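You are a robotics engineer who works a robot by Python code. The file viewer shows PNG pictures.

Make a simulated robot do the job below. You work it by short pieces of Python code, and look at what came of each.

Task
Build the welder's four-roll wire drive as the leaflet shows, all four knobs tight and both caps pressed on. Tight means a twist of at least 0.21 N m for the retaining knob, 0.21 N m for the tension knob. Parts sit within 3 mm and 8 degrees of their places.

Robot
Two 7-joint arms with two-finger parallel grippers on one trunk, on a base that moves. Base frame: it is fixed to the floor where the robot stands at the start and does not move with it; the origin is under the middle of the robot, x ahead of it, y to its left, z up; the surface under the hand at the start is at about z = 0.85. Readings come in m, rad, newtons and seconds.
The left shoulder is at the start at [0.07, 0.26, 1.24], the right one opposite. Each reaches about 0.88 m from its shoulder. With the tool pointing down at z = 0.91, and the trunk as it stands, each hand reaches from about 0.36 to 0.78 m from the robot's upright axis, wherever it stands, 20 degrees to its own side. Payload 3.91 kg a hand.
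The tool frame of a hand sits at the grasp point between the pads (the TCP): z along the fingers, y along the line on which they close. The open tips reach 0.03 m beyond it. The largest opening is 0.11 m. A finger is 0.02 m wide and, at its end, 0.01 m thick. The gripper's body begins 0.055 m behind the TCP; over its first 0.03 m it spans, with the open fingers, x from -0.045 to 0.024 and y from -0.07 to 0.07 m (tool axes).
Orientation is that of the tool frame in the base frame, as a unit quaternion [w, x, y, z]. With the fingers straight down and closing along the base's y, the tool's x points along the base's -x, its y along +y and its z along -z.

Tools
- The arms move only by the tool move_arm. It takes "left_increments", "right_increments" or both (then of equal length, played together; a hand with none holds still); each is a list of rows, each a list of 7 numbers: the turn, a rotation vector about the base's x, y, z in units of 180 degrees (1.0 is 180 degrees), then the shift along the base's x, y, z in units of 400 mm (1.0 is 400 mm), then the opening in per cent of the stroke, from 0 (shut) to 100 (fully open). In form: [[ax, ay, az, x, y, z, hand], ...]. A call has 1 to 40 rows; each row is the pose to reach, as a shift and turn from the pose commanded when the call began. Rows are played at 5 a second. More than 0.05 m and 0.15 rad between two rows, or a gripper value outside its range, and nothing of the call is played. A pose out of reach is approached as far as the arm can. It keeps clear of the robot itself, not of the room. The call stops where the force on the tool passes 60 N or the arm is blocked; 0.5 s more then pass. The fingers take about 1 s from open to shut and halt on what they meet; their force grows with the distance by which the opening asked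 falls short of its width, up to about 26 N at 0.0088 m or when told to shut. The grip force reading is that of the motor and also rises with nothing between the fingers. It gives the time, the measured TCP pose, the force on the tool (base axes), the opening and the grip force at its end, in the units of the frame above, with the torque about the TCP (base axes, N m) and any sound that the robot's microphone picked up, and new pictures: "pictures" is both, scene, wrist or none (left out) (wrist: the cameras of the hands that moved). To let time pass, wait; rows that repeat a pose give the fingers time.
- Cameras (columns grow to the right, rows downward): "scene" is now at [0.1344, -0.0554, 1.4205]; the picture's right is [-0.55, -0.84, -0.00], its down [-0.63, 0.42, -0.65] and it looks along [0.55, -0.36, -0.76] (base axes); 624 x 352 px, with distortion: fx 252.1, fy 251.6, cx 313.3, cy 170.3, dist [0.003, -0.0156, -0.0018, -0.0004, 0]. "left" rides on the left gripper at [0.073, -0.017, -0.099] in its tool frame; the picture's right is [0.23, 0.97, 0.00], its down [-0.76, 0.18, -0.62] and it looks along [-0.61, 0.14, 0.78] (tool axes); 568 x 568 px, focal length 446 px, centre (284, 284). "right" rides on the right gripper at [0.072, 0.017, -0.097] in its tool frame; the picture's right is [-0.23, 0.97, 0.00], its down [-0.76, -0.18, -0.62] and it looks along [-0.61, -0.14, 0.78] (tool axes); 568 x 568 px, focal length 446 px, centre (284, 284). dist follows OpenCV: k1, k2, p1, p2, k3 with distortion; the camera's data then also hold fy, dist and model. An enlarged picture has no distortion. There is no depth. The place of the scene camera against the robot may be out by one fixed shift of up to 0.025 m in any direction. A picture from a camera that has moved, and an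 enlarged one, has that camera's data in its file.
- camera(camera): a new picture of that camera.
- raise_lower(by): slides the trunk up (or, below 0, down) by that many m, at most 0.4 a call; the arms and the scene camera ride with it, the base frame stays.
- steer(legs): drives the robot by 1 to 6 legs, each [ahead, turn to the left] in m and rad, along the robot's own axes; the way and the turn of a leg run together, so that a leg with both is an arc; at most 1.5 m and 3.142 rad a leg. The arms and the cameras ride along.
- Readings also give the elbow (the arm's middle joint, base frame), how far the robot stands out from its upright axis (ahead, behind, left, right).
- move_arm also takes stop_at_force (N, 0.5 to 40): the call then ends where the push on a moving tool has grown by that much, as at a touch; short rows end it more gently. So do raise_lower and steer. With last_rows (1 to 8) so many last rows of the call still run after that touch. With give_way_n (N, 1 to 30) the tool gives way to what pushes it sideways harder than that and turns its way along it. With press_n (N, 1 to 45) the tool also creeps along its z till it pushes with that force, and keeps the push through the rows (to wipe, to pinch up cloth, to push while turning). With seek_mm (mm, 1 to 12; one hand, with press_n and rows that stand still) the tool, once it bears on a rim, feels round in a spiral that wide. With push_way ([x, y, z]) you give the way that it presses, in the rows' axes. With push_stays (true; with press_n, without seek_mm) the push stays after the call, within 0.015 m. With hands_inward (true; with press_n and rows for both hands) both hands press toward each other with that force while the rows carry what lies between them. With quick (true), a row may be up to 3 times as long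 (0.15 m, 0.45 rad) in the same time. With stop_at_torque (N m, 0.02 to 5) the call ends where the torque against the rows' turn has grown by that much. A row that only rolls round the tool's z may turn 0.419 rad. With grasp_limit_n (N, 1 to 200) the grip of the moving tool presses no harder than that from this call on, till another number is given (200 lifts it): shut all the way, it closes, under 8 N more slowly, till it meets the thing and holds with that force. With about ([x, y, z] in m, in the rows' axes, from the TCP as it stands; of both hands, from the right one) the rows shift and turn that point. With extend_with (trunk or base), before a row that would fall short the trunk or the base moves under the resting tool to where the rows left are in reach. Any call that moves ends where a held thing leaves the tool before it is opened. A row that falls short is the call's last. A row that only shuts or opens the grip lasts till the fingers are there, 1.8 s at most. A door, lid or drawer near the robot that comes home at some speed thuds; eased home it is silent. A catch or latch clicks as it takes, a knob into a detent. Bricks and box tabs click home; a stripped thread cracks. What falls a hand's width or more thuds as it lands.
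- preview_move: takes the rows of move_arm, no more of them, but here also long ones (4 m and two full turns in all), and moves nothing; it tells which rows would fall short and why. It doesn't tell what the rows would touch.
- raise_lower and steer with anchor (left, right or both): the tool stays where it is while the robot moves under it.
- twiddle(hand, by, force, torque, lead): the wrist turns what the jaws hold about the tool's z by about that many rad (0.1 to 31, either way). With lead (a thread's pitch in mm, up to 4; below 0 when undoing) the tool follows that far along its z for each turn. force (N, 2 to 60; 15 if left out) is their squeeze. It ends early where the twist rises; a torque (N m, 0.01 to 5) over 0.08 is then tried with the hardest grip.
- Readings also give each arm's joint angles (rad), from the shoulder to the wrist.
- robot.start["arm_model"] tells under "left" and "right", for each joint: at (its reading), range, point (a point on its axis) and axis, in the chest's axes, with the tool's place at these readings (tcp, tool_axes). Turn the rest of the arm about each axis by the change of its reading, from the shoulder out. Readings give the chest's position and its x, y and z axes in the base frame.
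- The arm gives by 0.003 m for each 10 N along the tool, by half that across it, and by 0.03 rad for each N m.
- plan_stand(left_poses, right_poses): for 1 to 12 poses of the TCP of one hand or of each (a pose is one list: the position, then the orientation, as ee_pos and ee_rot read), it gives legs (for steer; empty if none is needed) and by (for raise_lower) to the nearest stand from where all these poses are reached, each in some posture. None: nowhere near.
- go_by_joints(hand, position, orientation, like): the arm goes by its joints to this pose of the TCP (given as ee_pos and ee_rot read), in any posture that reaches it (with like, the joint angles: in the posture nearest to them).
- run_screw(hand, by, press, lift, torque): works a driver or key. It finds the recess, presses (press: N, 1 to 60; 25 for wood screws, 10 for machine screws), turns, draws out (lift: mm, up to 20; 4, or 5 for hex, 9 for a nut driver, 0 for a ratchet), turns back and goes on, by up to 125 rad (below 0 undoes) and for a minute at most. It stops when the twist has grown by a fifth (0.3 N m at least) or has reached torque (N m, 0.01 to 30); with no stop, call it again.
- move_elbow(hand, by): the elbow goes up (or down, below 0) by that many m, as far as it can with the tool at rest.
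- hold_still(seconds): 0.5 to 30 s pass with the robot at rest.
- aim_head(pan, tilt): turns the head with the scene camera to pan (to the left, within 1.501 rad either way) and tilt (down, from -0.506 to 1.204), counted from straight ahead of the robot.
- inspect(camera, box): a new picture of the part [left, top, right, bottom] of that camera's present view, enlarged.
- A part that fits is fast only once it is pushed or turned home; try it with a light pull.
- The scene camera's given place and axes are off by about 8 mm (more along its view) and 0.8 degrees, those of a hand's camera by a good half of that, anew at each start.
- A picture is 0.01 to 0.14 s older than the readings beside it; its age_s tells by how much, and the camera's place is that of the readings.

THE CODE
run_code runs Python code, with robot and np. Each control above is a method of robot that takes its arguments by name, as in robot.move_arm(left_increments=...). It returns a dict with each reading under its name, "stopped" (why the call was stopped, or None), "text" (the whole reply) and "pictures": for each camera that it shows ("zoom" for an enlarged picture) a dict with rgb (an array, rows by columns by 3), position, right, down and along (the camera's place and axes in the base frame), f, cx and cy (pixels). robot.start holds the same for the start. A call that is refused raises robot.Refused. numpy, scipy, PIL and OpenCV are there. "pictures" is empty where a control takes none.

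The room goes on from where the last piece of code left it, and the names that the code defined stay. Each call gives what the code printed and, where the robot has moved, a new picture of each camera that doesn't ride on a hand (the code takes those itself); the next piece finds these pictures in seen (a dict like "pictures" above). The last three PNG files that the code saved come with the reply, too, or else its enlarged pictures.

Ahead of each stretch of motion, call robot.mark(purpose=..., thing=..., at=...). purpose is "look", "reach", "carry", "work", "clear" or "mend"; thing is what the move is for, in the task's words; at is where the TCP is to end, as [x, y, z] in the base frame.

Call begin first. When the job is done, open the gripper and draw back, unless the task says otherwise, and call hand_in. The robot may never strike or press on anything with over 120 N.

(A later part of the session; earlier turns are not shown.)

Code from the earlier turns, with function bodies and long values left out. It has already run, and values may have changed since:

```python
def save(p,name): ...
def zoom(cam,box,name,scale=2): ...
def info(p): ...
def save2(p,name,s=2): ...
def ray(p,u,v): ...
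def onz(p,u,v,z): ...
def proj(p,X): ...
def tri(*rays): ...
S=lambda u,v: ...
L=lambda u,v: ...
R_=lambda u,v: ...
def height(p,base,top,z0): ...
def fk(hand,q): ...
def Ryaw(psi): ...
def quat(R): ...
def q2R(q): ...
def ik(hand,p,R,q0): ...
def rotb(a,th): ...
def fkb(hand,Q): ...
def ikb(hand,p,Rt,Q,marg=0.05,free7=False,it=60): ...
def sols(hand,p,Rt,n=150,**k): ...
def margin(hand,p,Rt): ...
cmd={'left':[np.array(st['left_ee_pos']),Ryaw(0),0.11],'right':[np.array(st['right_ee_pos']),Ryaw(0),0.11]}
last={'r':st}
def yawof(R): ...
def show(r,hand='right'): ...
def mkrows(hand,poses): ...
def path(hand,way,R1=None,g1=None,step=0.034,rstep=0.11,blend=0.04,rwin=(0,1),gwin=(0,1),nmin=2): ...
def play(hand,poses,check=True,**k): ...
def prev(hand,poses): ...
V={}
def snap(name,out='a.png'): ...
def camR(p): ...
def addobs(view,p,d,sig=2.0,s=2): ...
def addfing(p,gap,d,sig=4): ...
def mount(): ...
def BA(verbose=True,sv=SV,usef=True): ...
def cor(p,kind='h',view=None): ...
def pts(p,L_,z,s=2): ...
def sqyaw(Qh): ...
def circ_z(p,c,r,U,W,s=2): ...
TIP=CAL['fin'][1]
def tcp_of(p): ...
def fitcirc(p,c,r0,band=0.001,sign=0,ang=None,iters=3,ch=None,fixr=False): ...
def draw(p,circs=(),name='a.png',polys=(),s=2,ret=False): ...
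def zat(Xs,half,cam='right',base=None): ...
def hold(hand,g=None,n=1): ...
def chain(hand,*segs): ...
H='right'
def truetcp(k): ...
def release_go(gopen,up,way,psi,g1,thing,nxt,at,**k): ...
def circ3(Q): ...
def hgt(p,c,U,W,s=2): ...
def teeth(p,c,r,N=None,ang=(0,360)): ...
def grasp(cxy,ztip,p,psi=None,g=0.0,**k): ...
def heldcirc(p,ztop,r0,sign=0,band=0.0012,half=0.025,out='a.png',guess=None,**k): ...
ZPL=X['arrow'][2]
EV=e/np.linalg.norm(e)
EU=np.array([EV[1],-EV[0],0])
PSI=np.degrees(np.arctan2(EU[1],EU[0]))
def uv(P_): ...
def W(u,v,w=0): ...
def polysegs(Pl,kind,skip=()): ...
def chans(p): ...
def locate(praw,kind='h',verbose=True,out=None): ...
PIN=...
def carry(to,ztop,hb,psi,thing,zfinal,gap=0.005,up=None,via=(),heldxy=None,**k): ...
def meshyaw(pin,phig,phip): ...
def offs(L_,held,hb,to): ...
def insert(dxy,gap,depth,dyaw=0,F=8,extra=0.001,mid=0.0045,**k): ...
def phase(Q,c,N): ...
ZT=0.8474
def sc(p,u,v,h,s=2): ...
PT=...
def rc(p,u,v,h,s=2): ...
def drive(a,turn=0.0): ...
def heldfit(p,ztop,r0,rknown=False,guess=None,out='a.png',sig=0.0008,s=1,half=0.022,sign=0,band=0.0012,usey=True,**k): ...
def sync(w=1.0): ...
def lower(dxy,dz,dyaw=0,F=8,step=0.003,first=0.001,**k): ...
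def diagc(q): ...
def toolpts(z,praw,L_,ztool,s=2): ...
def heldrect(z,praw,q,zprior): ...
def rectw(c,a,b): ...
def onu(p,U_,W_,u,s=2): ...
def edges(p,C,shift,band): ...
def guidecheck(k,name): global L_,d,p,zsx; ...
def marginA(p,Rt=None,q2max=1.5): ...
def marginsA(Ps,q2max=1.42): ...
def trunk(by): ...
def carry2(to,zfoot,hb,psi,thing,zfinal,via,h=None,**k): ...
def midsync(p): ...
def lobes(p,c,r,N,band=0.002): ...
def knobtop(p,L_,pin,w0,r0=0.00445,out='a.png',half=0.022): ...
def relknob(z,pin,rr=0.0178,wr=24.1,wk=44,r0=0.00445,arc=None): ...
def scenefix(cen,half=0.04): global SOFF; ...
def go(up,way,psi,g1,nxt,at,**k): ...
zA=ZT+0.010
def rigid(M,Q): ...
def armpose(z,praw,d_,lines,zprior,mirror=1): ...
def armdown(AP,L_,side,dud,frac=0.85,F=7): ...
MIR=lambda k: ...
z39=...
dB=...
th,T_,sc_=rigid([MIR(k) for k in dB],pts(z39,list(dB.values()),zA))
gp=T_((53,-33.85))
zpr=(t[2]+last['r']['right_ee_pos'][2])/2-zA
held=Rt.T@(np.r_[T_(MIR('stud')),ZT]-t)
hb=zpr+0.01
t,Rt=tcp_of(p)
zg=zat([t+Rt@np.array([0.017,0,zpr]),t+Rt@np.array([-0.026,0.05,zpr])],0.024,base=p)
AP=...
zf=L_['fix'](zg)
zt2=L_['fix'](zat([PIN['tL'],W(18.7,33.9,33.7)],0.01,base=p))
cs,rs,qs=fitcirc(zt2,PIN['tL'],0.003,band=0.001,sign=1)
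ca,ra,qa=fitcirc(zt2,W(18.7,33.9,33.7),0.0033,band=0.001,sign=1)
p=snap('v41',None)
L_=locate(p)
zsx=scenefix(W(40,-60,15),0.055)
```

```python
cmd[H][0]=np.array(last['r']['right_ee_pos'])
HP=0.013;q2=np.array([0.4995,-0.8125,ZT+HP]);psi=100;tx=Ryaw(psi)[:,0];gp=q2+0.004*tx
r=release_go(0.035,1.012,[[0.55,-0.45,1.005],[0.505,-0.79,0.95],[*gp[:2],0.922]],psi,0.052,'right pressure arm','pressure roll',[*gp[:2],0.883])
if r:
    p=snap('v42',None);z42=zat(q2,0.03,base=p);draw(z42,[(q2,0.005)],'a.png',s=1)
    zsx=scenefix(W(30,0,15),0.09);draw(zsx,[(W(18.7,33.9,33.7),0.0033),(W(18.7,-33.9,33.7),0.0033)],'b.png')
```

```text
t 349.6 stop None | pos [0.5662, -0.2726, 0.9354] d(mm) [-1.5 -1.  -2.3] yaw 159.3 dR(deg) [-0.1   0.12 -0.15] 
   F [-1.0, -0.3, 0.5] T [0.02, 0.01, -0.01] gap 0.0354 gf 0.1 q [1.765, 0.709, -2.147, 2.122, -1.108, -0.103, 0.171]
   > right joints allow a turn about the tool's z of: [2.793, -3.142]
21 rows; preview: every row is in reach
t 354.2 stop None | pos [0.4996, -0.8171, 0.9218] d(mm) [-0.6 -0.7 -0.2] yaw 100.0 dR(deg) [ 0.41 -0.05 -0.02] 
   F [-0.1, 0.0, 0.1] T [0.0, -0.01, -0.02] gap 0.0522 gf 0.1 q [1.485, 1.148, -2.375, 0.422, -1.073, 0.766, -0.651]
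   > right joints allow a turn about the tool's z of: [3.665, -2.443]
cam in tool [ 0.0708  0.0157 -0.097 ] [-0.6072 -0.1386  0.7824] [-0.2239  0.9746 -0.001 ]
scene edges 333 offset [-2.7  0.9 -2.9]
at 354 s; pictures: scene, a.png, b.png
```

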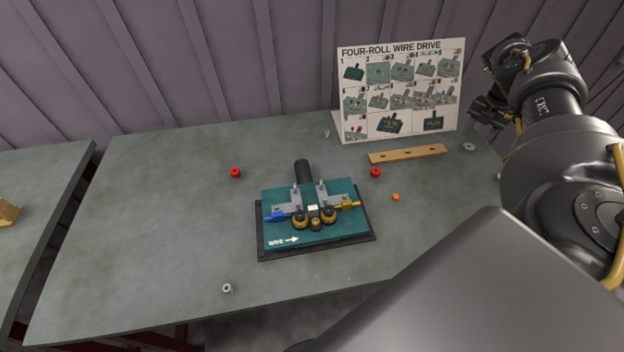

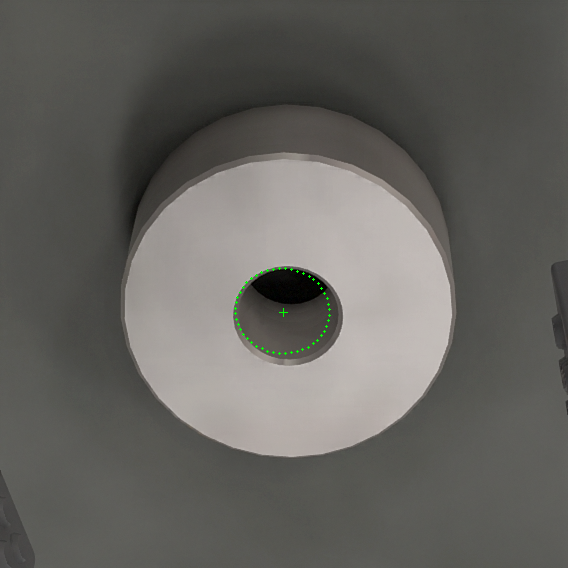

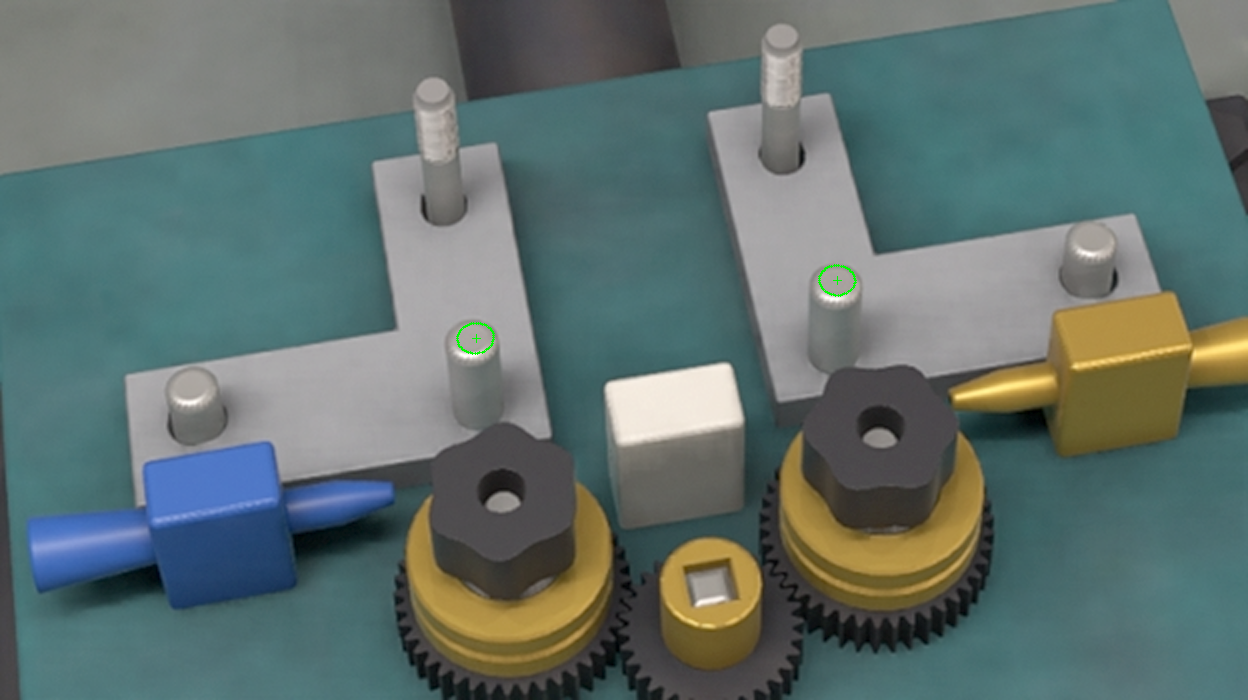

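```python
c,r_,q_=fitcirc(z42,onz(z42,288,316,ZT+HP),0.0174,band=0.001,sign=1);c2_,r2_,q2_=fitcirc(z42,c,0.0057,band=0.0005,sign=-1);print(c,r_,q_,c2_,r2_,q2_)
zf_=circ_z(z42,c,r_+0.0005,290,104,s=1);print('height',ZT+HP-zf_[0]+0.0005)
def grasp(cxy,ztip,p,psi=None,g=0.0,**k):
    t,Rt=tcp_of(p);v=last['r'];t=np.r_[t[:2],(t[2]+v['right_ee_pos'][2])/2]
    tg_=cmd[H][0]+np.r_[np.array(cxy[:2])-t[:2],ztip+TIP-t[2]]
    ps=chain(H,lambda:path(H,[tg_],R1=None if psi is None else Ryaw(psi),step=0.022,rwin=(0,0.7)),lambda:hold(H,g))
    if 'every row' not in prev(H,ps)['text']: raise RuntimeError('out of reach')
    return play(H,ps,**k)
sync(0.5)
r=grasp(c+0.004*tx,ZT+0.003,V['v42']['p'],psi=100)
p=snap('g_p2',None);t,Rt=tcp_of(p);zpr=(t[2]+r['right_ee_pos'][2])/2-(ZT+HP)
held,zg=heldfit(p,0,r_,rknown=True,sign=1,half=0.026,guess=np.array([-0.004,0,zpr]),band=0.002);midsync(p);RP=r_
```

```text
[ 0.4989 -0.8118  0.8604] 0.017465666825326673 1.0 [ 0.4989 -0.8119  0.8604] 0.005857992239835603 1.0
height 0.014150000000000051
3 rows; preview: every row is in reach
t 355.5 stop None | pos [0.5007, -0.8166, 0.8837] d(mm) [ 0.7 -0.4 -0. ] yaw 100.0 dR(deg) [-0.18  0.15 -0.02] 
   F [0.0, -1.1, 1.1] T [0.0, -0.03, -0.01] gap 0.0352 gf 26.1 q [1.333, 1.121, -2.342, 0.396, -0.929, 0.808, -0.539]
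   > right joints allow a turn about the tool's z of: [3.491, -2.618]
cam in tool [ 0.0722  0.0157 -0.0977] [-0.6077 -0.1385  0.782 ] [-0.2252  0.9743 -0.0026]
held (mm) [-4.44  0.24 22.37] z by prior/y/r [np.float64(23.3), np.float64(23.7), np.float64(22.0)] r 17.51 q 0.82
at 355 s; pictures: scene, a.png
```

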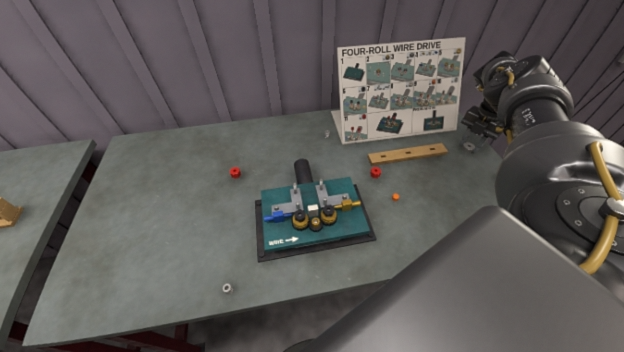

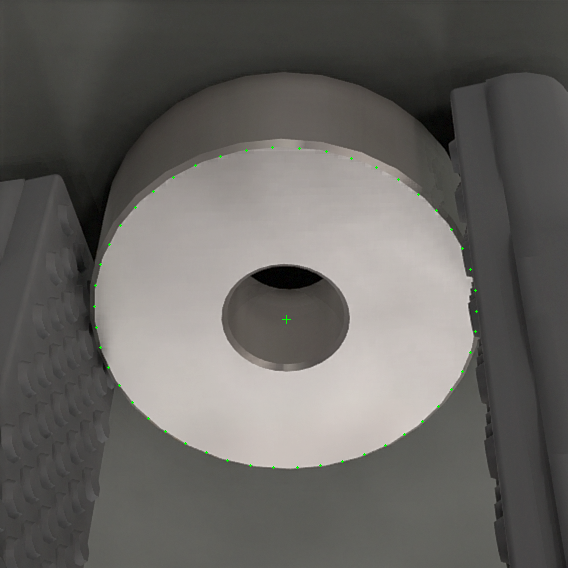

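```python
HP=0.014;RP=0.0174;AX=dict(L=W(18.9,34.35,33.7),R=W(18.7,-33.7,33.7))
held,zg=heldfit(p,0,RP,rknown=True,sign=1,half=0.026,guess=np.array([-0.004,0,zpr-0.001]),band=0.001,out=None);hb=held[2]+HP
r=carry2(AX['L'],AX['L'][2]+0.005,hb,180+PSI,'pressure roll',ZPL+0.01,[0.935,[0.52,-0.66,0.97],[0.53,-0.42,1.005],1.012],blend=0.035)
p=snap('v43',None);L_=locate(p,out='b.png')
held,zg=heldfit(p,0,RP,rknown=True,sign=1,half=0.026,guess=held,band=0.001);hb=held[2]+HP
d=offs(L_,held,hb,AX['L'])
def checkpins(L_,p,keys):
    out={}
    for k in keys:
        c0=PIN[k] if k in PIN else AX[k];r0=0.00297 if k[0] in 'ts' else 0.0035
        try:
            z=L_['fix'](zat(c0,0.009,base=p));cs,rs,qs=fitcirc(z,c0,r0,band=0.001,sign=1);out[k]=cs-c0;print(k,'off uv',(uv(cs)-uv(c0))[:2].round(2),'r',round(1000*rs,2),'q',round(qs,2))
        except Exception as e: print(k,'not seen')
    return out
o_=checkpins(L_,p,['tL','tR','R','pL'])
```

```text
held (mm) [-4.14  0.32 21.9 ] z by prior/y/r [np.float64(22.3), np.float64(23.7), np.float64(21.6)] r 17.45 q 0.93
24 rows; preview: every row is in reach
t 360.7 stop None | pos [0.566, -0.1974, 0.9765] d(mm) [ 1.   0.1 -1.1] yaw 159.3 dR(deg) [-0.09  0.13 -0.18] 
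   F [0.3, 0.5, -1.7] T [-0.03, -0.01, -0.04] gap 0.0352 gf 26.4 q [1.801, 0.527, -2.025, 2.155, -1.183, -0.01, 0.405]
   > right joints allow a turn about the tool's z of: [2.618, -3.316]
cam in tool [ 0.0709  0.017  -0.0968] [-0.6072 -0.1418  0.7818] [-0.2272  0.9739  0.0001]
locate rot [-0.1  -0.03  0.02] shift [0.37 0.89 2.08] sd [0.29 0.27 0.18] n 108 med|r| 0.11 ['arrow', 'plate0', 'plate3']
held (mm) [-4.21  0.4  21.88] z by prior/y/r [np.float64(21.9), np.float64(24.1), np.float64(21.5)] r 17.45 q 0.63
target - part foot (mm) [-0.33 -0.11 -5.06]  true-cmd [0.5 0.3 0. ]
tL off uv [ 0.59 -0.01] r 2.96 q 1.0
tR off uv [ 0.52 -0.14] r 2.96 q 1.0
R off uv [-0.47 -0.76] r 3.85 q 0.59
pL off uv [0.23 0.38] r 3.2 q 0.89
at 361 s; pictures: scene, b.png, a.png
```

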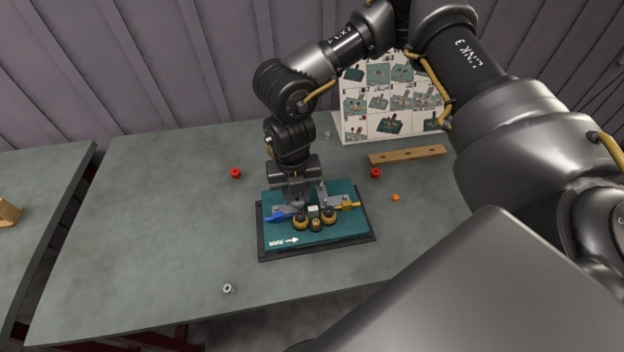

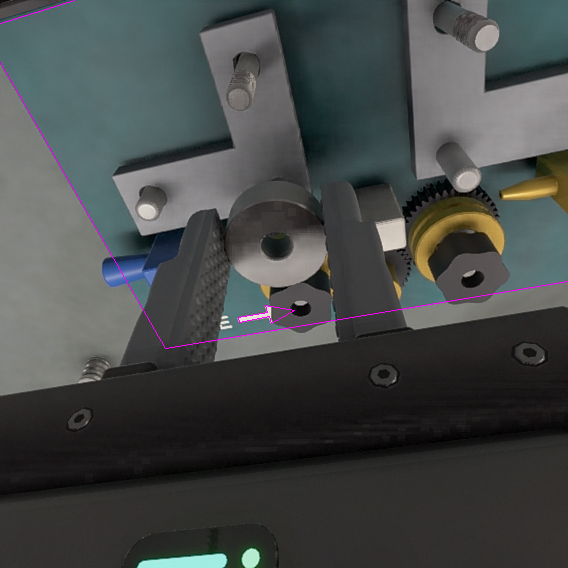

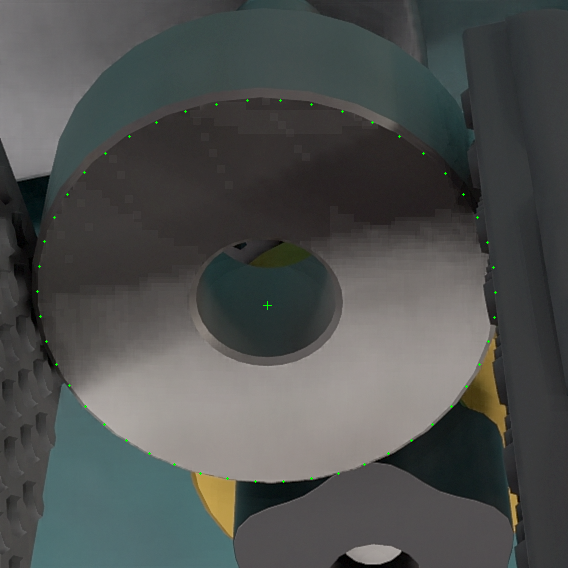

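```python
cmd[H][0]=L_['t'].copy()
r=insert(d+0.0003*EU,-d[2],0.0237,mid=0.0035,F=7)
p=snap('v44',None);L_=locate(p);h2,zg=heldfit(p,0,RP,rknown=True,sign=1,half=0.026,guess=held,band=0.001);d=offs(L_,held,hb,AX['L']-[0,0,0.0237])
```

```text
t 363.4 stop None | pos [0.5646, -0.1978, 0.9488] d(mm) [-0.8 -0.3  0.9] yaw 159.3 dR(deg) [-0.11  0.02 -0.18] 
   F [-0.3, -0.4, 3.4] T [-0.02, -0.01, -0.02] gap 0.0352 gf 26.0 q [1.733, 0.517, -2.044, 2.119, -1.166, -0.075, 0.377]
   > right joints allow a turn about the tool's z of: [2.618, -3.316]
cam in tool [ 0.0726  0.0157 -0.0981] [-0.6065 -0.1398  0.7827] [-0.2242  0.9745  0.0002]
locate rot [-0.01  0.01 -0.02] shift [-0.81  1.22 -0.7 ] sd [0.3  0.25 0.27] n 51 med|r| 0.04 ['arrow', 'plate3']
held (mm) [-2.35  0.86 19.74] z by prior/y/r [np.float64(21.9), np.float64(24.6), np.float64(18.7)] r 17.54 q 0.74
target - part foot (mm) [ 0.13 -0.58  0.35]  true-cmd [-0.5  0.7  0.7]
at 363 s; pictures: scene, a.png
```

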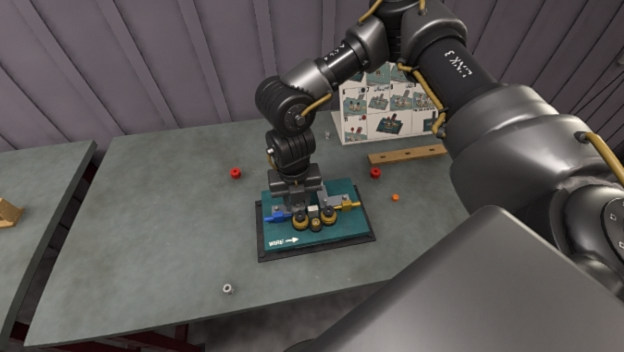

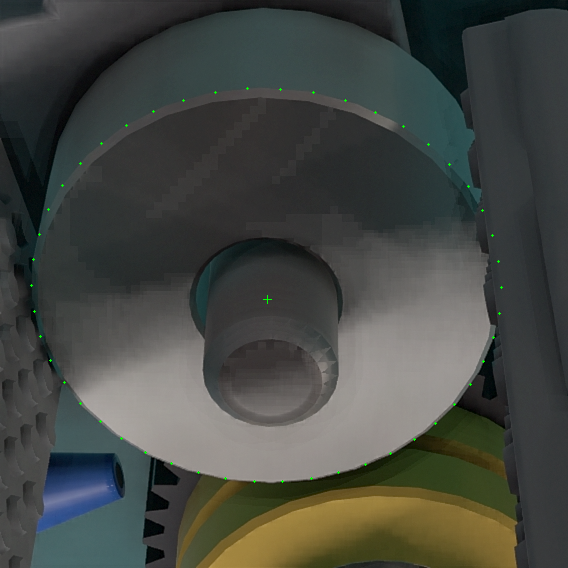

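```python
cmd[H][0]=np.array(last['r']['right_ee_pos']);c0=cmd[H][0].copy()
robot.mark(purpose='clear',thing='pressure roll',at=[c0[0],c0[1],1.0])
r=play(H,chain(H,lambda:hold(H,0.043),lambda:path(H,[[c0[0],c0[1],1.0]],step=0.03)))
q1=np.array([0.356,-0.787,ZT+HP]);psi=125;tx=Ryaw(psi)[:,0];gp=q1+0.004*tx
robot.mark(purpose='reach',thing='second pressure roll',at=[*gp[:2],0.883])
r=drive(0.0,np.radians(-25));sync(0.7)
ps=path(H,[[0.37,-0.72,0.955],[*gp[:2],0.945],[*gp[:2],0.922]],R1=Ryaw(psi),g1=0.052,step=0.036,gwin=(0,0.4))
if 'every row' in prev(H,ps)['text']:
    r=play(H,ps);p=snap('v45',None);z45=zat(q1,0.032,base=p)
    c,r_,q_=fitcirc(z45,q1,RP,band=0.004,sign=1);c,r_,q_=fitcirc(z45,c,RP,band=0.0008,sign=1);print(c,r_,q_);draw(z45,[(c,r_)],'a.png',s=1)
    zsx=scenefix(W(30,0,15),0.07);draw(zsx,[(AX['L'],0.0035),(AX['R'],0.0035),(PIN['tL'],0.003),(PIN['tR'],0.003),(PIN['pR'],0.0035)],'b.png')
```

```text
t 364.7 stop None | pos [0.5629, -0.1974, 0.9969] d(mm) [-1.7  0.4 -3.1] yaw 159.3 dR(deg) [-0.13 -0.09 -0.18] 
   F [0.4, 0.4, -0.2] T [-0.01, 0.0, -0.01] gap 0.0434 gf 0.0 q [1.845, 0.531, -2.007, 2.182, -1.199, 0.03, 0.429]
   > right joints allow a turn about the tool's z of: [2.443, -3.316]
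t 367.1 stop None | pos [0.4412, -0.3612, 0.9977] d(mm) [-0.4  2.  -2. ] yaw 134.6 dR(deg) [-0.21  0.09 -0.11] 
   F [-0.4, 1.2, -0.5] T [0.01, -0.02, 0.02] gap 0.0434 gf 0.0 q [1.845, 0.529, -2.005, 2.182, -1.199, 0.031, 0.429]
chest [ 0.1263 -0.0011  1.2689] heading -24.775463666461388 [0.1269, -0.0036, -0.394]
16 rows; preview: every row is in reach
t 370.7 stop None | pos [0.3586, -0.7926, 0.9208] d(mm) [ 0.3 -2.3 -1.2] yaw 125.1 dR(deg) [ 0.05 -0.15  0.08] 
   F [-0.6, -0.5, -0.2] T [0.0, 0.01, -0.01] gap 0.0524 gf 0.0 q [1.649, 0.965, -2.206, 0.949, -1.112, 0.36, -0.955]
   > right joints allow a turn about the tool's z of: [4.189, -2.094]
cam in tool [ 0.0706  0.016  -0.0976] [-0.6059 -0.1423  0.7828] [-0.2288  0.9735 -0.0002]
[ 0.3562 -0.7868  0.8614] 0.017474219533045614 1.0
few edges 2
scene edges 105 offset [-3.4 -1.5 -3.3]
at 371 s; pictures: scene, a.png, b.png
```

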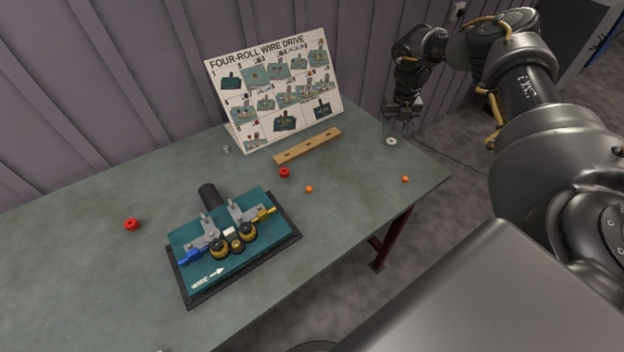

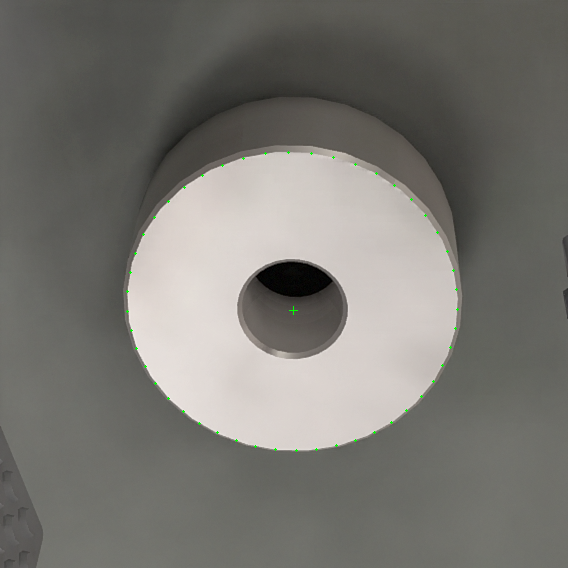

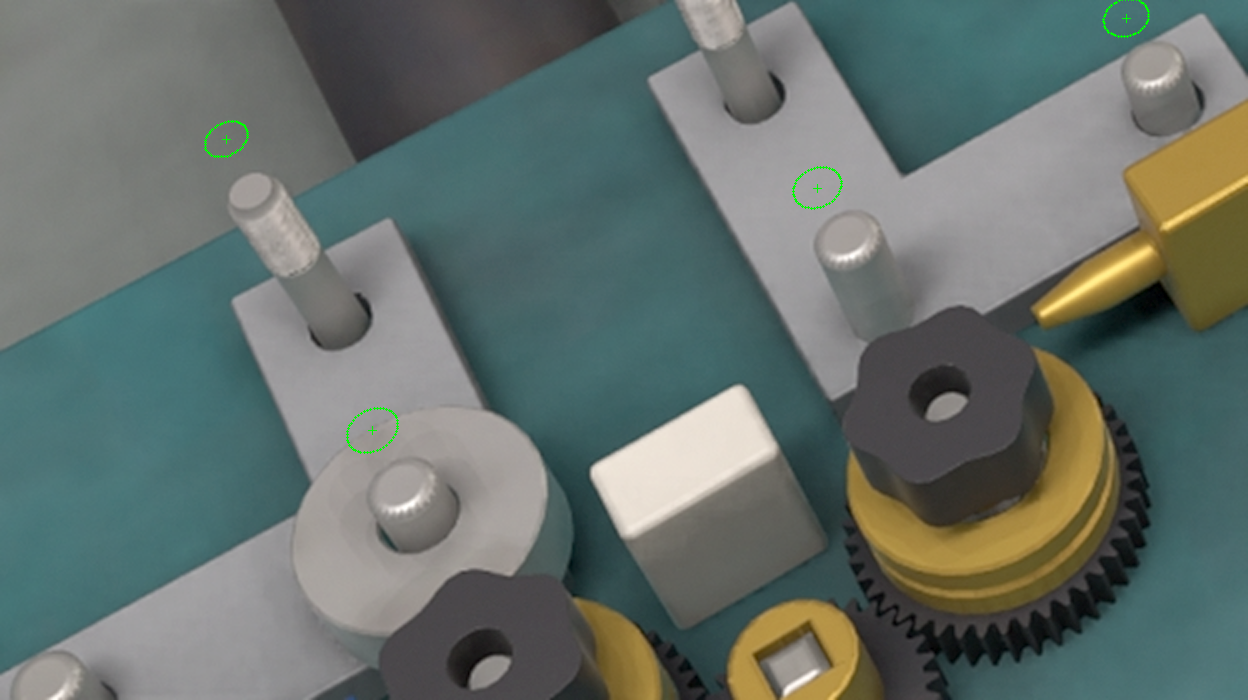

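```python
SOFF=np.array([0.0047,-0.004,-0.003]);zsx=scenefix(W(30,0,15),0.07)
for k,c0 in(('tL',PIN['tL']),('pR',PIN['pR']),('R',AX['R']),('L',AX['L'])):
    cs,rs,qs=fitcirc(zsx,c0,0.0032,band=0.0008);print(k,(uv(cs)-uv(c0))[:2].round(2),round(1000*rs,2),round(qs,2))
draw(zsx,[(AX['L'],0.0033),(AX['R'],0.0033),(PIN['tL'],0.003),(PIN['tR'],0.003),(PIN['pR'],0.0033)],'c.png',s=1)
sync(0.5)
r=grasp(c+0.004*tx,ZT+0.003,V['v45']['p'],psi=psi)
p=snap('g_p1',None);t,Rt=tcp_of(p);zpr=(t[2]+r['right_ee_pos'][2])/2-(ZT+HP);RP=0.01745
held,zg=heldfit(p,0,RP,rknown=True,sign=1,half=0.026,guess=np.array([-0.004,0,zpr]),band=0.002,out='a.png');midsync(p);hb=held[2]+HP
r=carry2(AX['R'],AX['R'][2]+0.005,hb,180+PSI,'second pressure roll',ZPL+0.01,[0.935,[0.42,-0.64,0.975],[0.49,-0.42,1.005],1.012],blend=0.035)
p=snap('v46',None);L_=locate(p,out='b.png')
d=offs(L_,held,hb,AX['R']);o_=checkpins(L_,p,['tL','tR','L','pR'])
```

```text
scene edges 328 offset [ 3.4 -3.3 -3.4]
tL [-0.9   0.85] 2.9 0.83
pR [0.72 0.33] 3.74 0.41
R [-0.21  0.35] 3.11 0.64
L [-0.99  0.45] 3.14 0.71
3 rows; preview: every row is in reach
t 372.4 stop None | pos [0.3584, -0.7892, 0.8852] d(mm) [-0.3  0.4  1.2] yaw 124.7 dR(deg) [ 0.05 -0.15 -0.28] 
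   F [0.3, 0.4, -0.1] T [-0.01, 0.03, -0.01] gap 0.0342 gf 25.8 q [1.557, 0.948, -2.189, 0.913, -1.042, 0.361, -0.937]
   > right joints allow a turn about the tool's z of: [4.363, -2.269]
cam in tool [ 0.0704  0.0157 -0.0976] [-0.6075 -0.1394  0.782 ] [-0.2262  0.9741 -0.0022]
held (mm) [-2.65  0.27 23.75] z by prior/y/r [np.float64(23.8), np.float64(25.3), np.float64(23.5)] r 17.48 q 0.67
22 rows; preview: every row is in reach
t 377.2 stop None | pos [0.5405, -0.2591, 0.9781] d(mm) [ 1.   1.6 -1.4] yaw 159.2 dR(deg) [ 0.25  0.07 -0.3 ] 
   F [0.0, 0.2, -1.7] T [0.04, 0.02, 0.02] gap 0.0342 gf 25.6 q [1.772, 0.166, -1.972, 1.799, -1.166, 0.113, 0.012]
   > right joints allow a turn about the tool's z of: [2.967, -3.142]
cam in tool [ 0.0733  0.0159 -0.0971] [-0.6072 -0.1407  0.7819] [-0.227   0.9738 -0.0011]
locate rot [ 0.02 -0.01 -0.03] shift [-0.94  0.42  1.29] sd [0.25 0.23 0.19] n 95 med|r| 0.08 ['plate0', 'plate1', 'plate3']
target - part foot (mm) [-1.73 -1.67 -4.38]  true-cmd [ 1.8  1.5 -0.6]
tL off uv [ 0.29 -0.24] r 2.95 q 1.0
tR off uv [ 0.26 -0.04] r 2.95 q 0.83
L off uv [-0.3  -0.24] r 3.24 q 0.8
pR off uv [-0.15 -0.01] r 3.14 q 1.0
at 377 s; pictures: scene, c.png, a.png, b.png
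```

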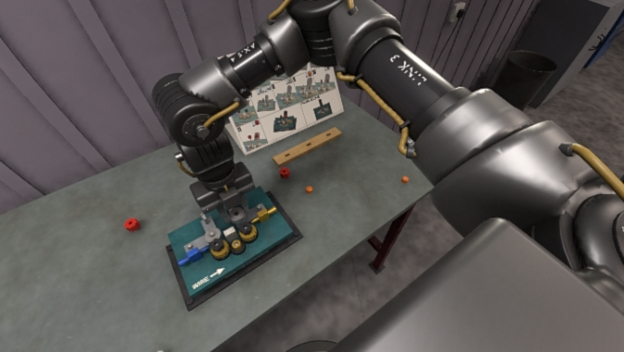

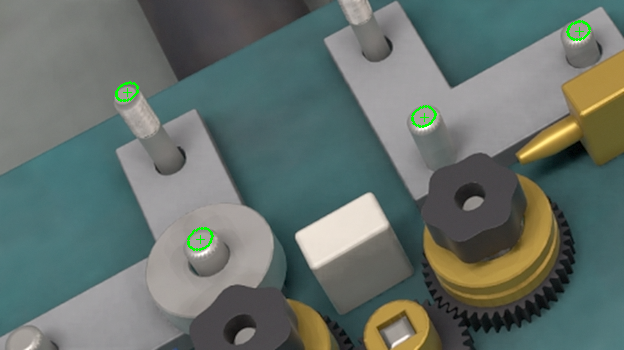

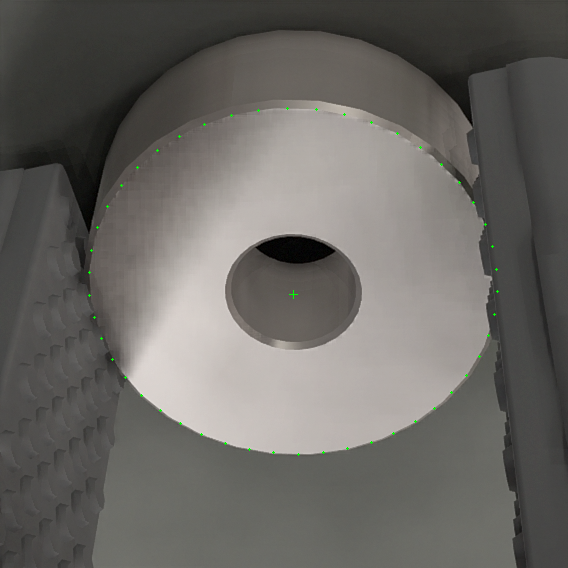

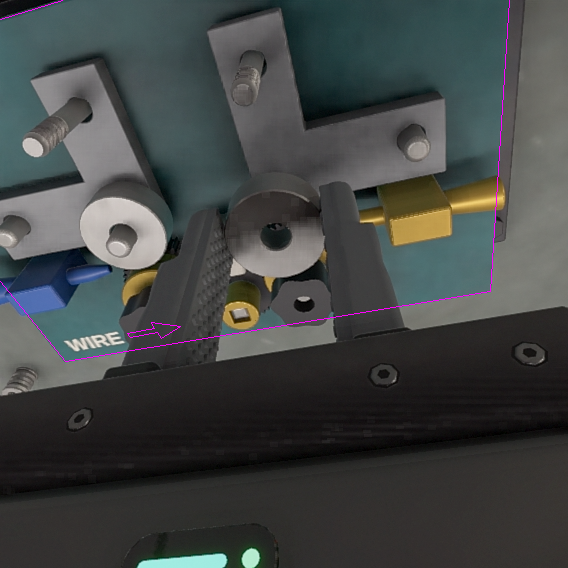

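```python
cmd[H][0]=L_['t'].copy()
r=insert(d-0.0002*EV,-d[2],0.0237,mid=0.0035,F=7)
p=snap('v47',None);L_=locate(p);h2,zg=heldfit(p,0,RP,rknown=True,sign=1,half=0.026,guess=held,band=0.001)
print('foot over arm',1000*(r['right_ee_pos'][2]-hb-ZPL-0.01))
```

```text
t 380.3 stop stopped in row 12 (right hand): the force on the tool changed by as much as was asked; the commanded pose now lies on the row's line, as far along as the tool got | pos [0.5376, -0.2617, 0.9524] d(mm) [-1.9 -0.7  2.6] yaw 159.4 dR(deg) [-0.09  0.13 -0.07] 
   F [1.3, 3.5, 0.3] T [0.1, -0.04, -0.02] gap 0.0342 gf 26.2 q [1.719, 0.164, -1.997, 1.782, -1.148, 0.065, -0.009]
   > right joints allow a turn about the tool's z of: [2.967, -3.142]
   > stopped in row 12 (right hand): the force on the tool changed by as much as was asked; the commanded pose now lies on the row's line, as far along as the tool got
cam in tool [ 0.0728  0.0169 -0.0983] [-0.608  -0.1434  0.7808] [-0.2279  0.9737  0.0013]
locate rot [ 0.01 -0.04 -0.06] shift [ 0.31  1.   -0.69] sd [0.19 0.26 0.2 ] n 46 med|r| 0.05 ['plate1', 'plate2', 'plate3']
held (mm) [-2.7   0.43 25.57] z by prior/y/r [np.float64(23.7), np.float64(28.1), np.float64(25.4)] r 17.47 q 0.53
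foot over arm 1.6337734346194652
at 380 s; pictures: scene, a.png
```

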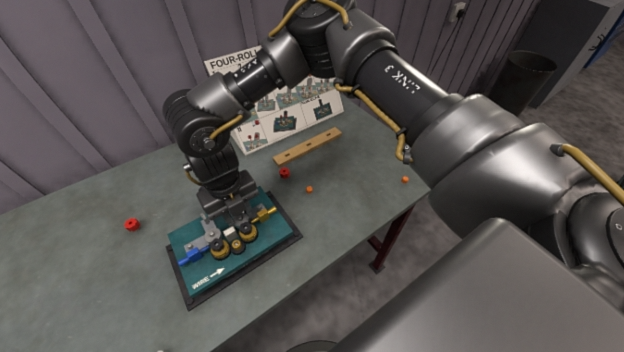

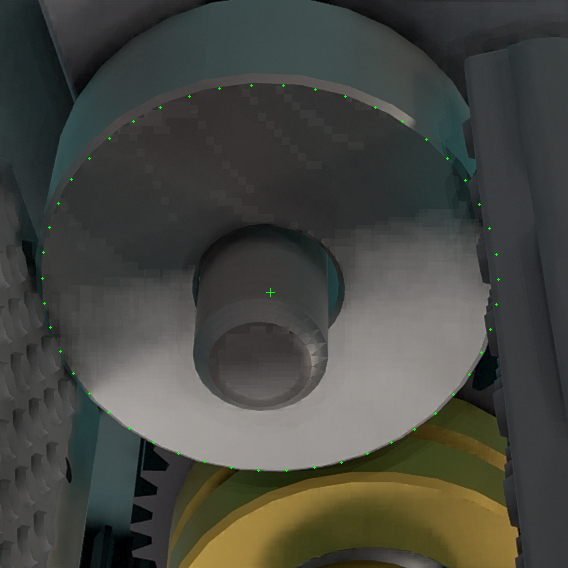

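```python
cmd[H][0]=np.array(last['r']['right_ee_pos']);sync(0.5)
HC=0.015;zk=zat(PT['cap2'],0.04,cam='scene');zk['position']=zk['position']+SOFF
c_=np.r_[PT['cap2'][:2],ZT+HC]
r=release_go(0.043,1.01,[[0.44,-0.42,1.0],[0.28,-0.63,0.945],[*c_[:2],0.925]],125,0.034,'second pressure roll','cap',[*c_[:2],0.886])
if r:
    p=snap('v48',None);z48=zat(c_,0.022,base=p);draw(z48,[],'a.png')
    zsx=scenefix(W(15,0,20),0.06);draw(zsx,[(W(18.7,34.2,24),0.01745),(W(18.7,-33.8,24),0.01745)],'b.png',s=1)
```

```text
t 381.1 stop None | pos [0.5377, -0.2641, 0.9523] d(mm) [ 0.1 -2.4 -0.1] yaw 159.4 dR(deg) [-0.05  0.07 -0.04] 
   F [-0.5, -0.3, 0.3] T [-0.01, 0.01, 0.0] gap 0.0433 gf 0.0 q [1.719, 0.166, -1.997, 1.782, -1.148, 0.063, -0.01]
   > right joints allow a turn about the tool's z of: [2.967, -3.142]
18 rows; preview: every row is in reach
t 385.2 stop None | pos [0.2606, -0.6569, 0.9235] d(mm) [-0.7 -1.1 -1.5] yaw 125.0 dR(deg) [-0.15 -0.05 -0.03] 
   F [0.0, 0.1, 0.0] T [-0.01, 0.01, 0.01] gap 0.0344 gf 0.1 q [1.796, 1.368, -2.155, 1.841, -1.208, -0.052, -0.557]
   > right joints allow a turn about the tool's z of: [3.491, -2.443]
cam in tool [ 0.072   0.0158 -0.0984] [-0.6075 -0.1434  0.7812] [-0.2292  0.9734  0.0004]
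scene edges 327 offset [ 3.8 -2.8 -3.1]
at 385 s; pictures: scene, a.png, b.png
```

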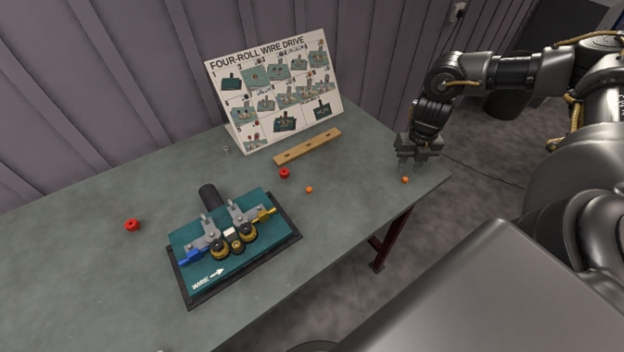

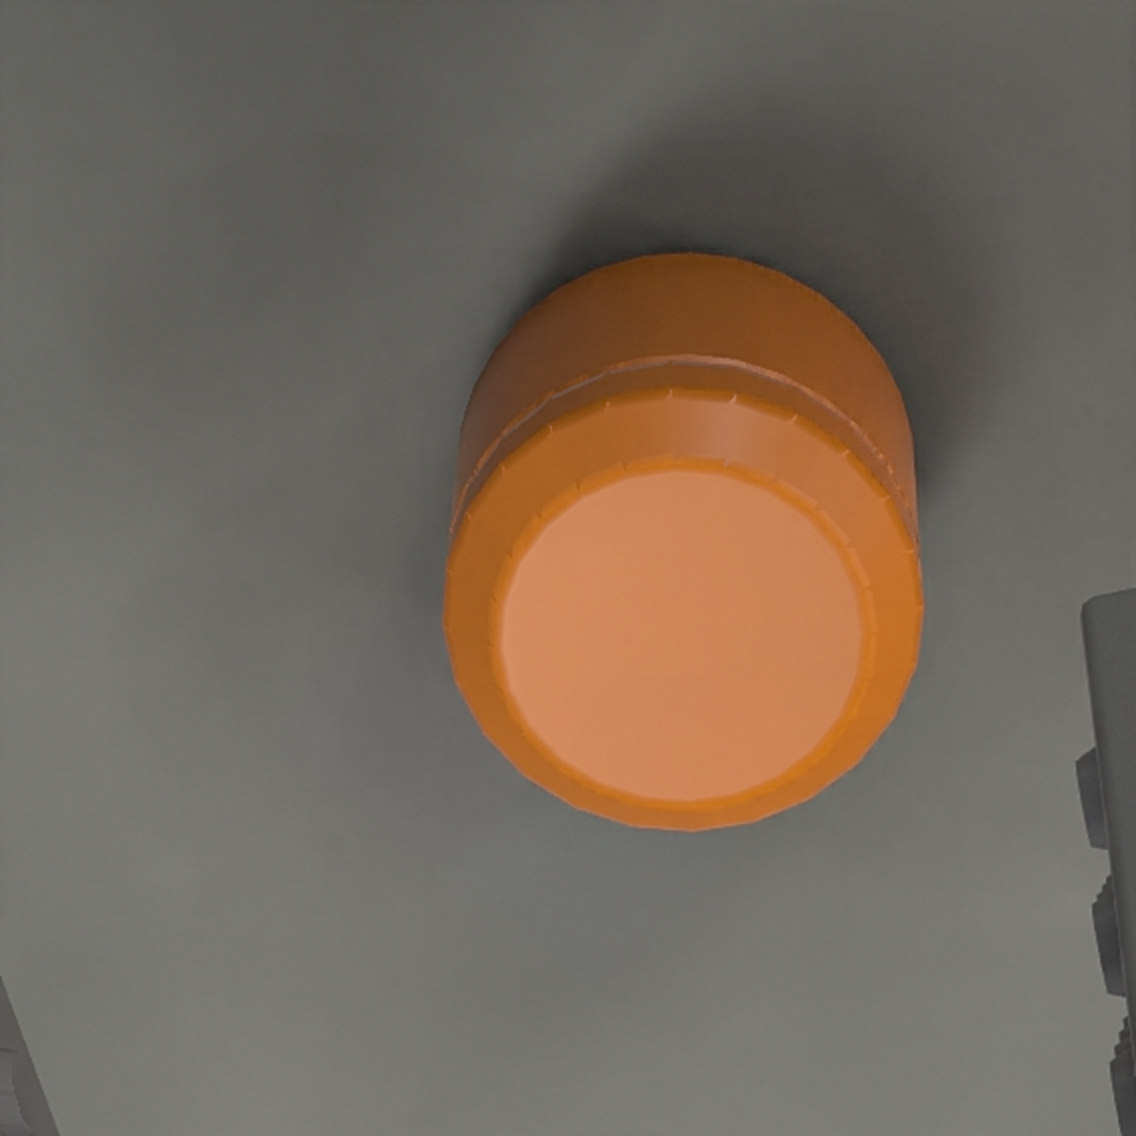

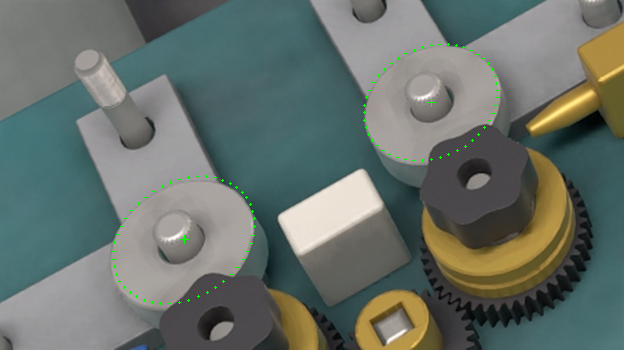

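```python
c,rc_,q_=fitcirc(z48,onz(z48,682/2,637/2,ZT+HC),0.0068,band=0.0006,sign=1,ch=(0,0,1));print(c,rc_,q_)
ro=np.mean([np.linalg.norm((a-c)[:2]) for a in pts(z48,[(443,620),(924,607)],ZT+HC-0.002)]);zf_=circ_z(z48,c,ro,690,252);print('outer r',ro,'height',ZT+HC-zf_[0])
HC=round(float(ZT+HC-zf_[0]),4);c=onz(z48,*proj(z48,c)[0],ZT+HC);RC=rc_*(z48['position'][2]-ZT-HC)/(z48['position'][2]-ZT-0.015);print(HC,c,RC)
sync(0.5)
r=grasp(c,ZT+0.0045,V['v48']['p'],psi=125)
p=snap('g_c2',None)
held,zg=heldfit(p,ZT+HC,RC,rknown=True,sign=1,ch=(0,0,1),half=0.016,band=0.002);midsync(p);hb=held[2]+HC
```

```text
[ 0.2574 -0.6559  0.8624] 0.00662633138539942 1.0
outer r 0.008933100227155391 height 0.01440000000000008
0.0144 [ 0.2573 -0.6556  0.8618] 0.006650125582617733
3 rows; preview: every row is in reach
t 386.7 stop None | pos [0.257, -0.6556, 0.8851] d(mm) [ 0.  -0.5 -0. ] yaw 125.0 dR(deg) [-0.1   0.05 -0.03] 
   F [0.3, -0.3, -1.8] T [-0.03, -0.03, -0.01] gap 0.0165 gf 26.1 q [1.695, 1.349, -2.173, 1.806, -1.096, -0.082, -0.578]
   > right joints allow a turn about the tool's z of: [3.491, -2.443]
cam in tool [ 0.0724  0.0174 -0.0964] [-0.6073 -0.142   0.7817] [-0.2276  0.9738  0.0001]
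held (mm) [ 0.48  0.13 22.94] z by prior/y/r [np.float64(22.7), np.float64(23.6), np.float64(22.3)] r 6.68 q 0.9
at 387 s; pictures: scene, a.png
```

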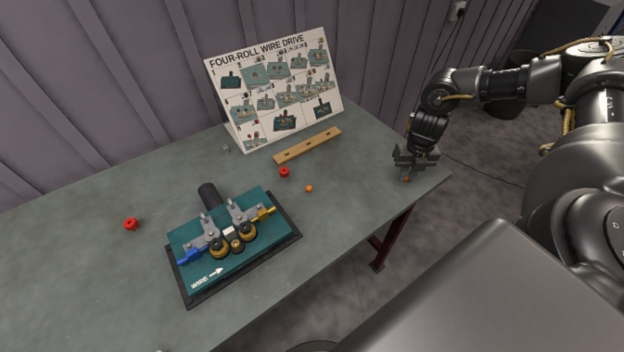

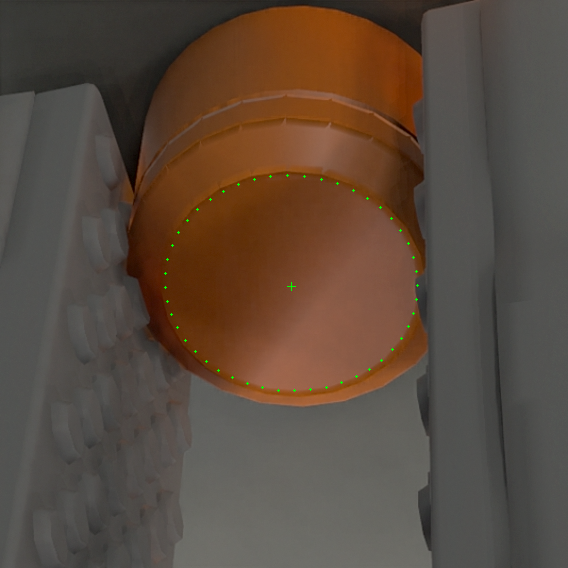

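```python
r=carry2(AX['L'],AX['L'][2]+0.006,hb,180+PSI,'cap',ZPL+0.024,[0.93,[0.36,-0.52,0.975],[0.47,-0.36,1.01],1.014],blend=0.035)
p=snap('v49',None);L_=locate(p)
h2,zg=heldfit(p,0,RC,rknown=True,sign=1,ch=(0,0,1),half=0.016,guess=held,out=None)
d=offs(L_,held,hb,AX['L']);o_=checkpins(L_,p,['tL','tR','R','pL'])
zf=L_['fix'](zat([AX['L']-[0,0,0.005],L_['t']+L_['R']@held],0.02,base=p))
draw(zf,[(AX['L']-[0,0,0.0097],0.005),(AX['L']-[0,0,0.0097],0.01745),(AX['L']-[0,0,0.0015],0.005,(255,255,0)),(L_['t']+L_['R']@held,RC)],'a.png')
```

```text
22 rows; preview: every row is in reach
t 391.5 stop None | pos [0.5615, -0.1962, 0.9803] d(mm) [ 0.9 -0.1  0.2] yaw 159.5 dR(deg) [-0.    0.    0.04] 
   F [-0.5, -0.2, 0.5] T [-0.01, -0.02, 0.01] gap 0.0165 gf 25.8 q [1.768, -0.002, -1.936, 1.682, -1.187, 0.157, 0.066]
   > right joints allow a turn about the tool's z of: [2.967, -3.316]
cam in tool [ 0.0702  0.0161 -0.0967] [-0.6072 -0.1411  0.7819] [-0.2261  0.9741  0.0003]
locate rot [-0.09 -0.03 -0.05] shift [1.53 1.04 1.64] sd [0.28 0.23 0.18] n 111 med|r| 0.09 ['arrow', 'plate0', 'plate3']
held (mm) [ 0.3   0.19 23.24] z by prior/y/r [np.float64(22.9), np.float64(24.3), np.float64(22.4)] r 6.7 q 0.7
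target - part foot (mm) [-1.24 -1.2  -6.89]  true-cmd [1.2 1.3 0.9]
tL off uv [0.51 0.02] r 2.95 q 0.99
tR off uv [ 0.53 -0.01] r 2.97 q 0.9
R off uv [-0.03 -0.57] r 3.22 q 0.9
pL off uv [0.09 0.37] r 3.17 q 0.88
at 391 s; pictures: scene, a.png
```

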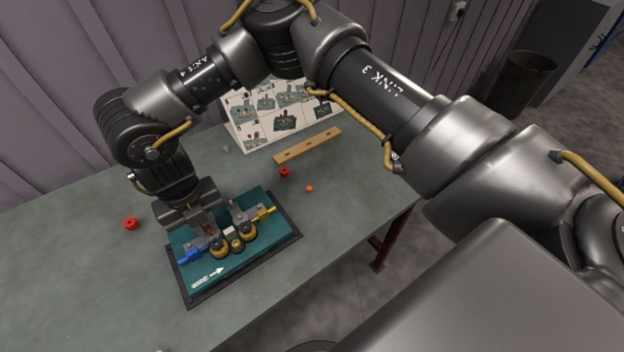

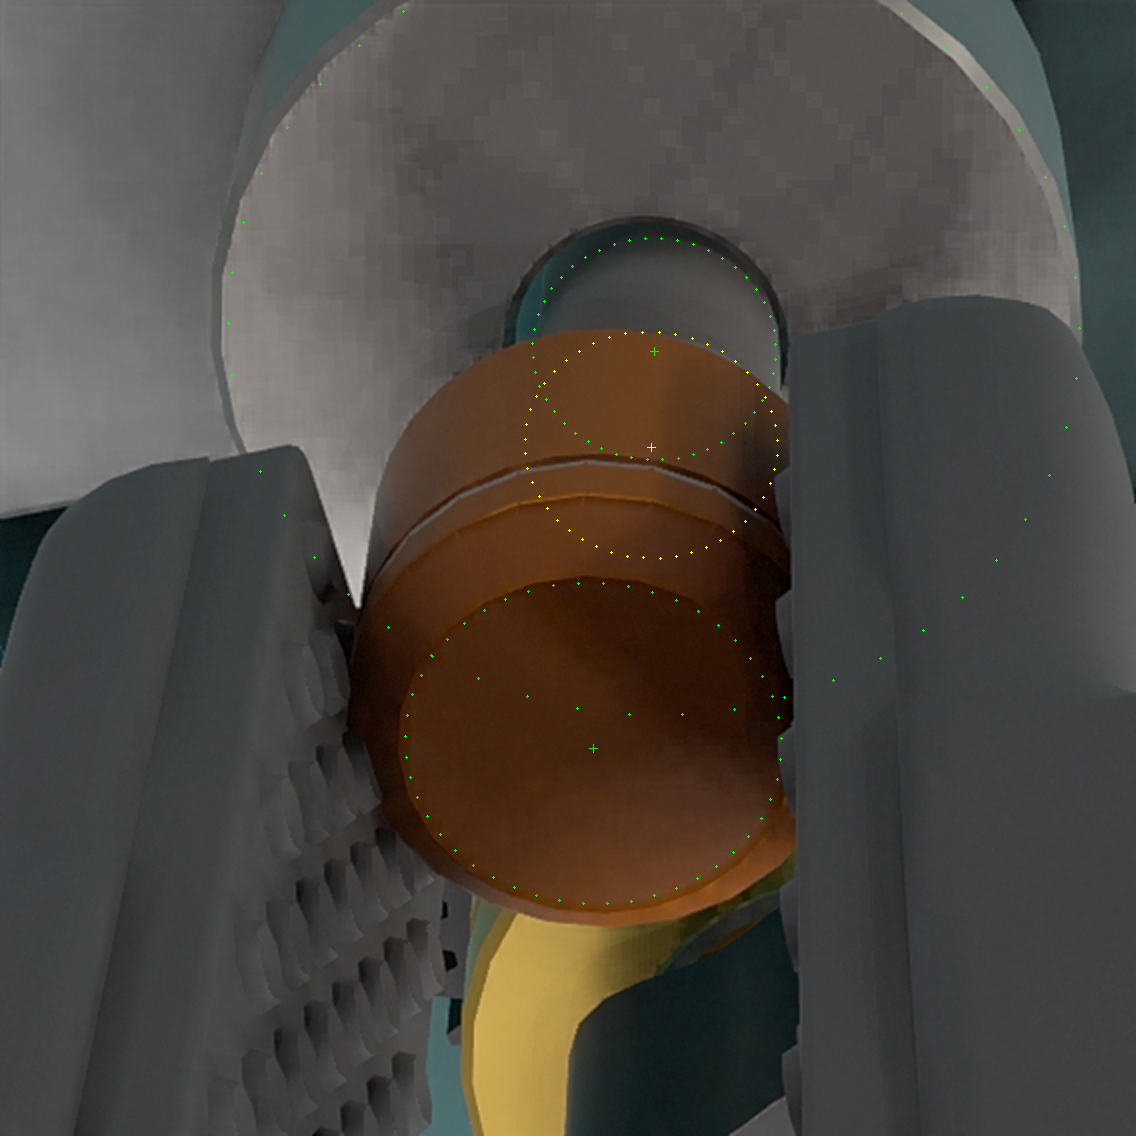

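```python
cmd[H][0]=L_['t'].copy();dd=(d-0.0003*EV)*0.9
r=insert(dd,-d[2],0.0097,mid=0.0018,F=8)
p=snap('v50',None);L_=locate(p);h2,zg=heldfit(p,0,RC,rknown=True,sign=1,ch=(0,0,1),half=0.02,guess=held)
d=offs(L_,h2,h2[2]+HC,AX['L']);print('foot over roll by reading',1000*(r['right_ee_pos'][2]-hb-ZPL-0.024))
```

```text
t 393.4 stop None | pos [0.5609, -0.1954, 0.9636] d(mm) [0.3 0.8 0.2] yaw 159.5 dR(deg) [-0.    0.    0.04] 
   F [-1.3, -0.7, 1.2] T [0.08, 0.01, 0.01] gap 0.0165 gf 25.9 q [1.737, -0.003, -1.953, 1.67, -1.175, 0.129, 0.056]
   > right joints allow a turn about the tool's z of: [2.967, -3.316]
   > heard: snap
cam in tool [ 0.0717  0.0167 -0.0986] [-0.6087 -0.1419  0.7806] [-0.2268  0.974   0.0002]
locate rot [-0.21 -0.01 -0.08] shift [ 0.43  0.15 -0.05] sd [0.29 0.24 0.18] n 85 med|r| 0.13 ['arrow', 'plate0', 'plate3']
held (mm) [ 0.34  0.16 23.13] z by prior/y/r [np.float64(22.9), np.float64(24.0), np.float64(22.3)] r 6.69 q 0.71
target - part foot (mm) [-0.37  0.06  9.74]  true-cmd [0.6 0.1 1.2]
foot over roll by reading -0.752407884094898
at 393 s; pictures: scene, a.png
```

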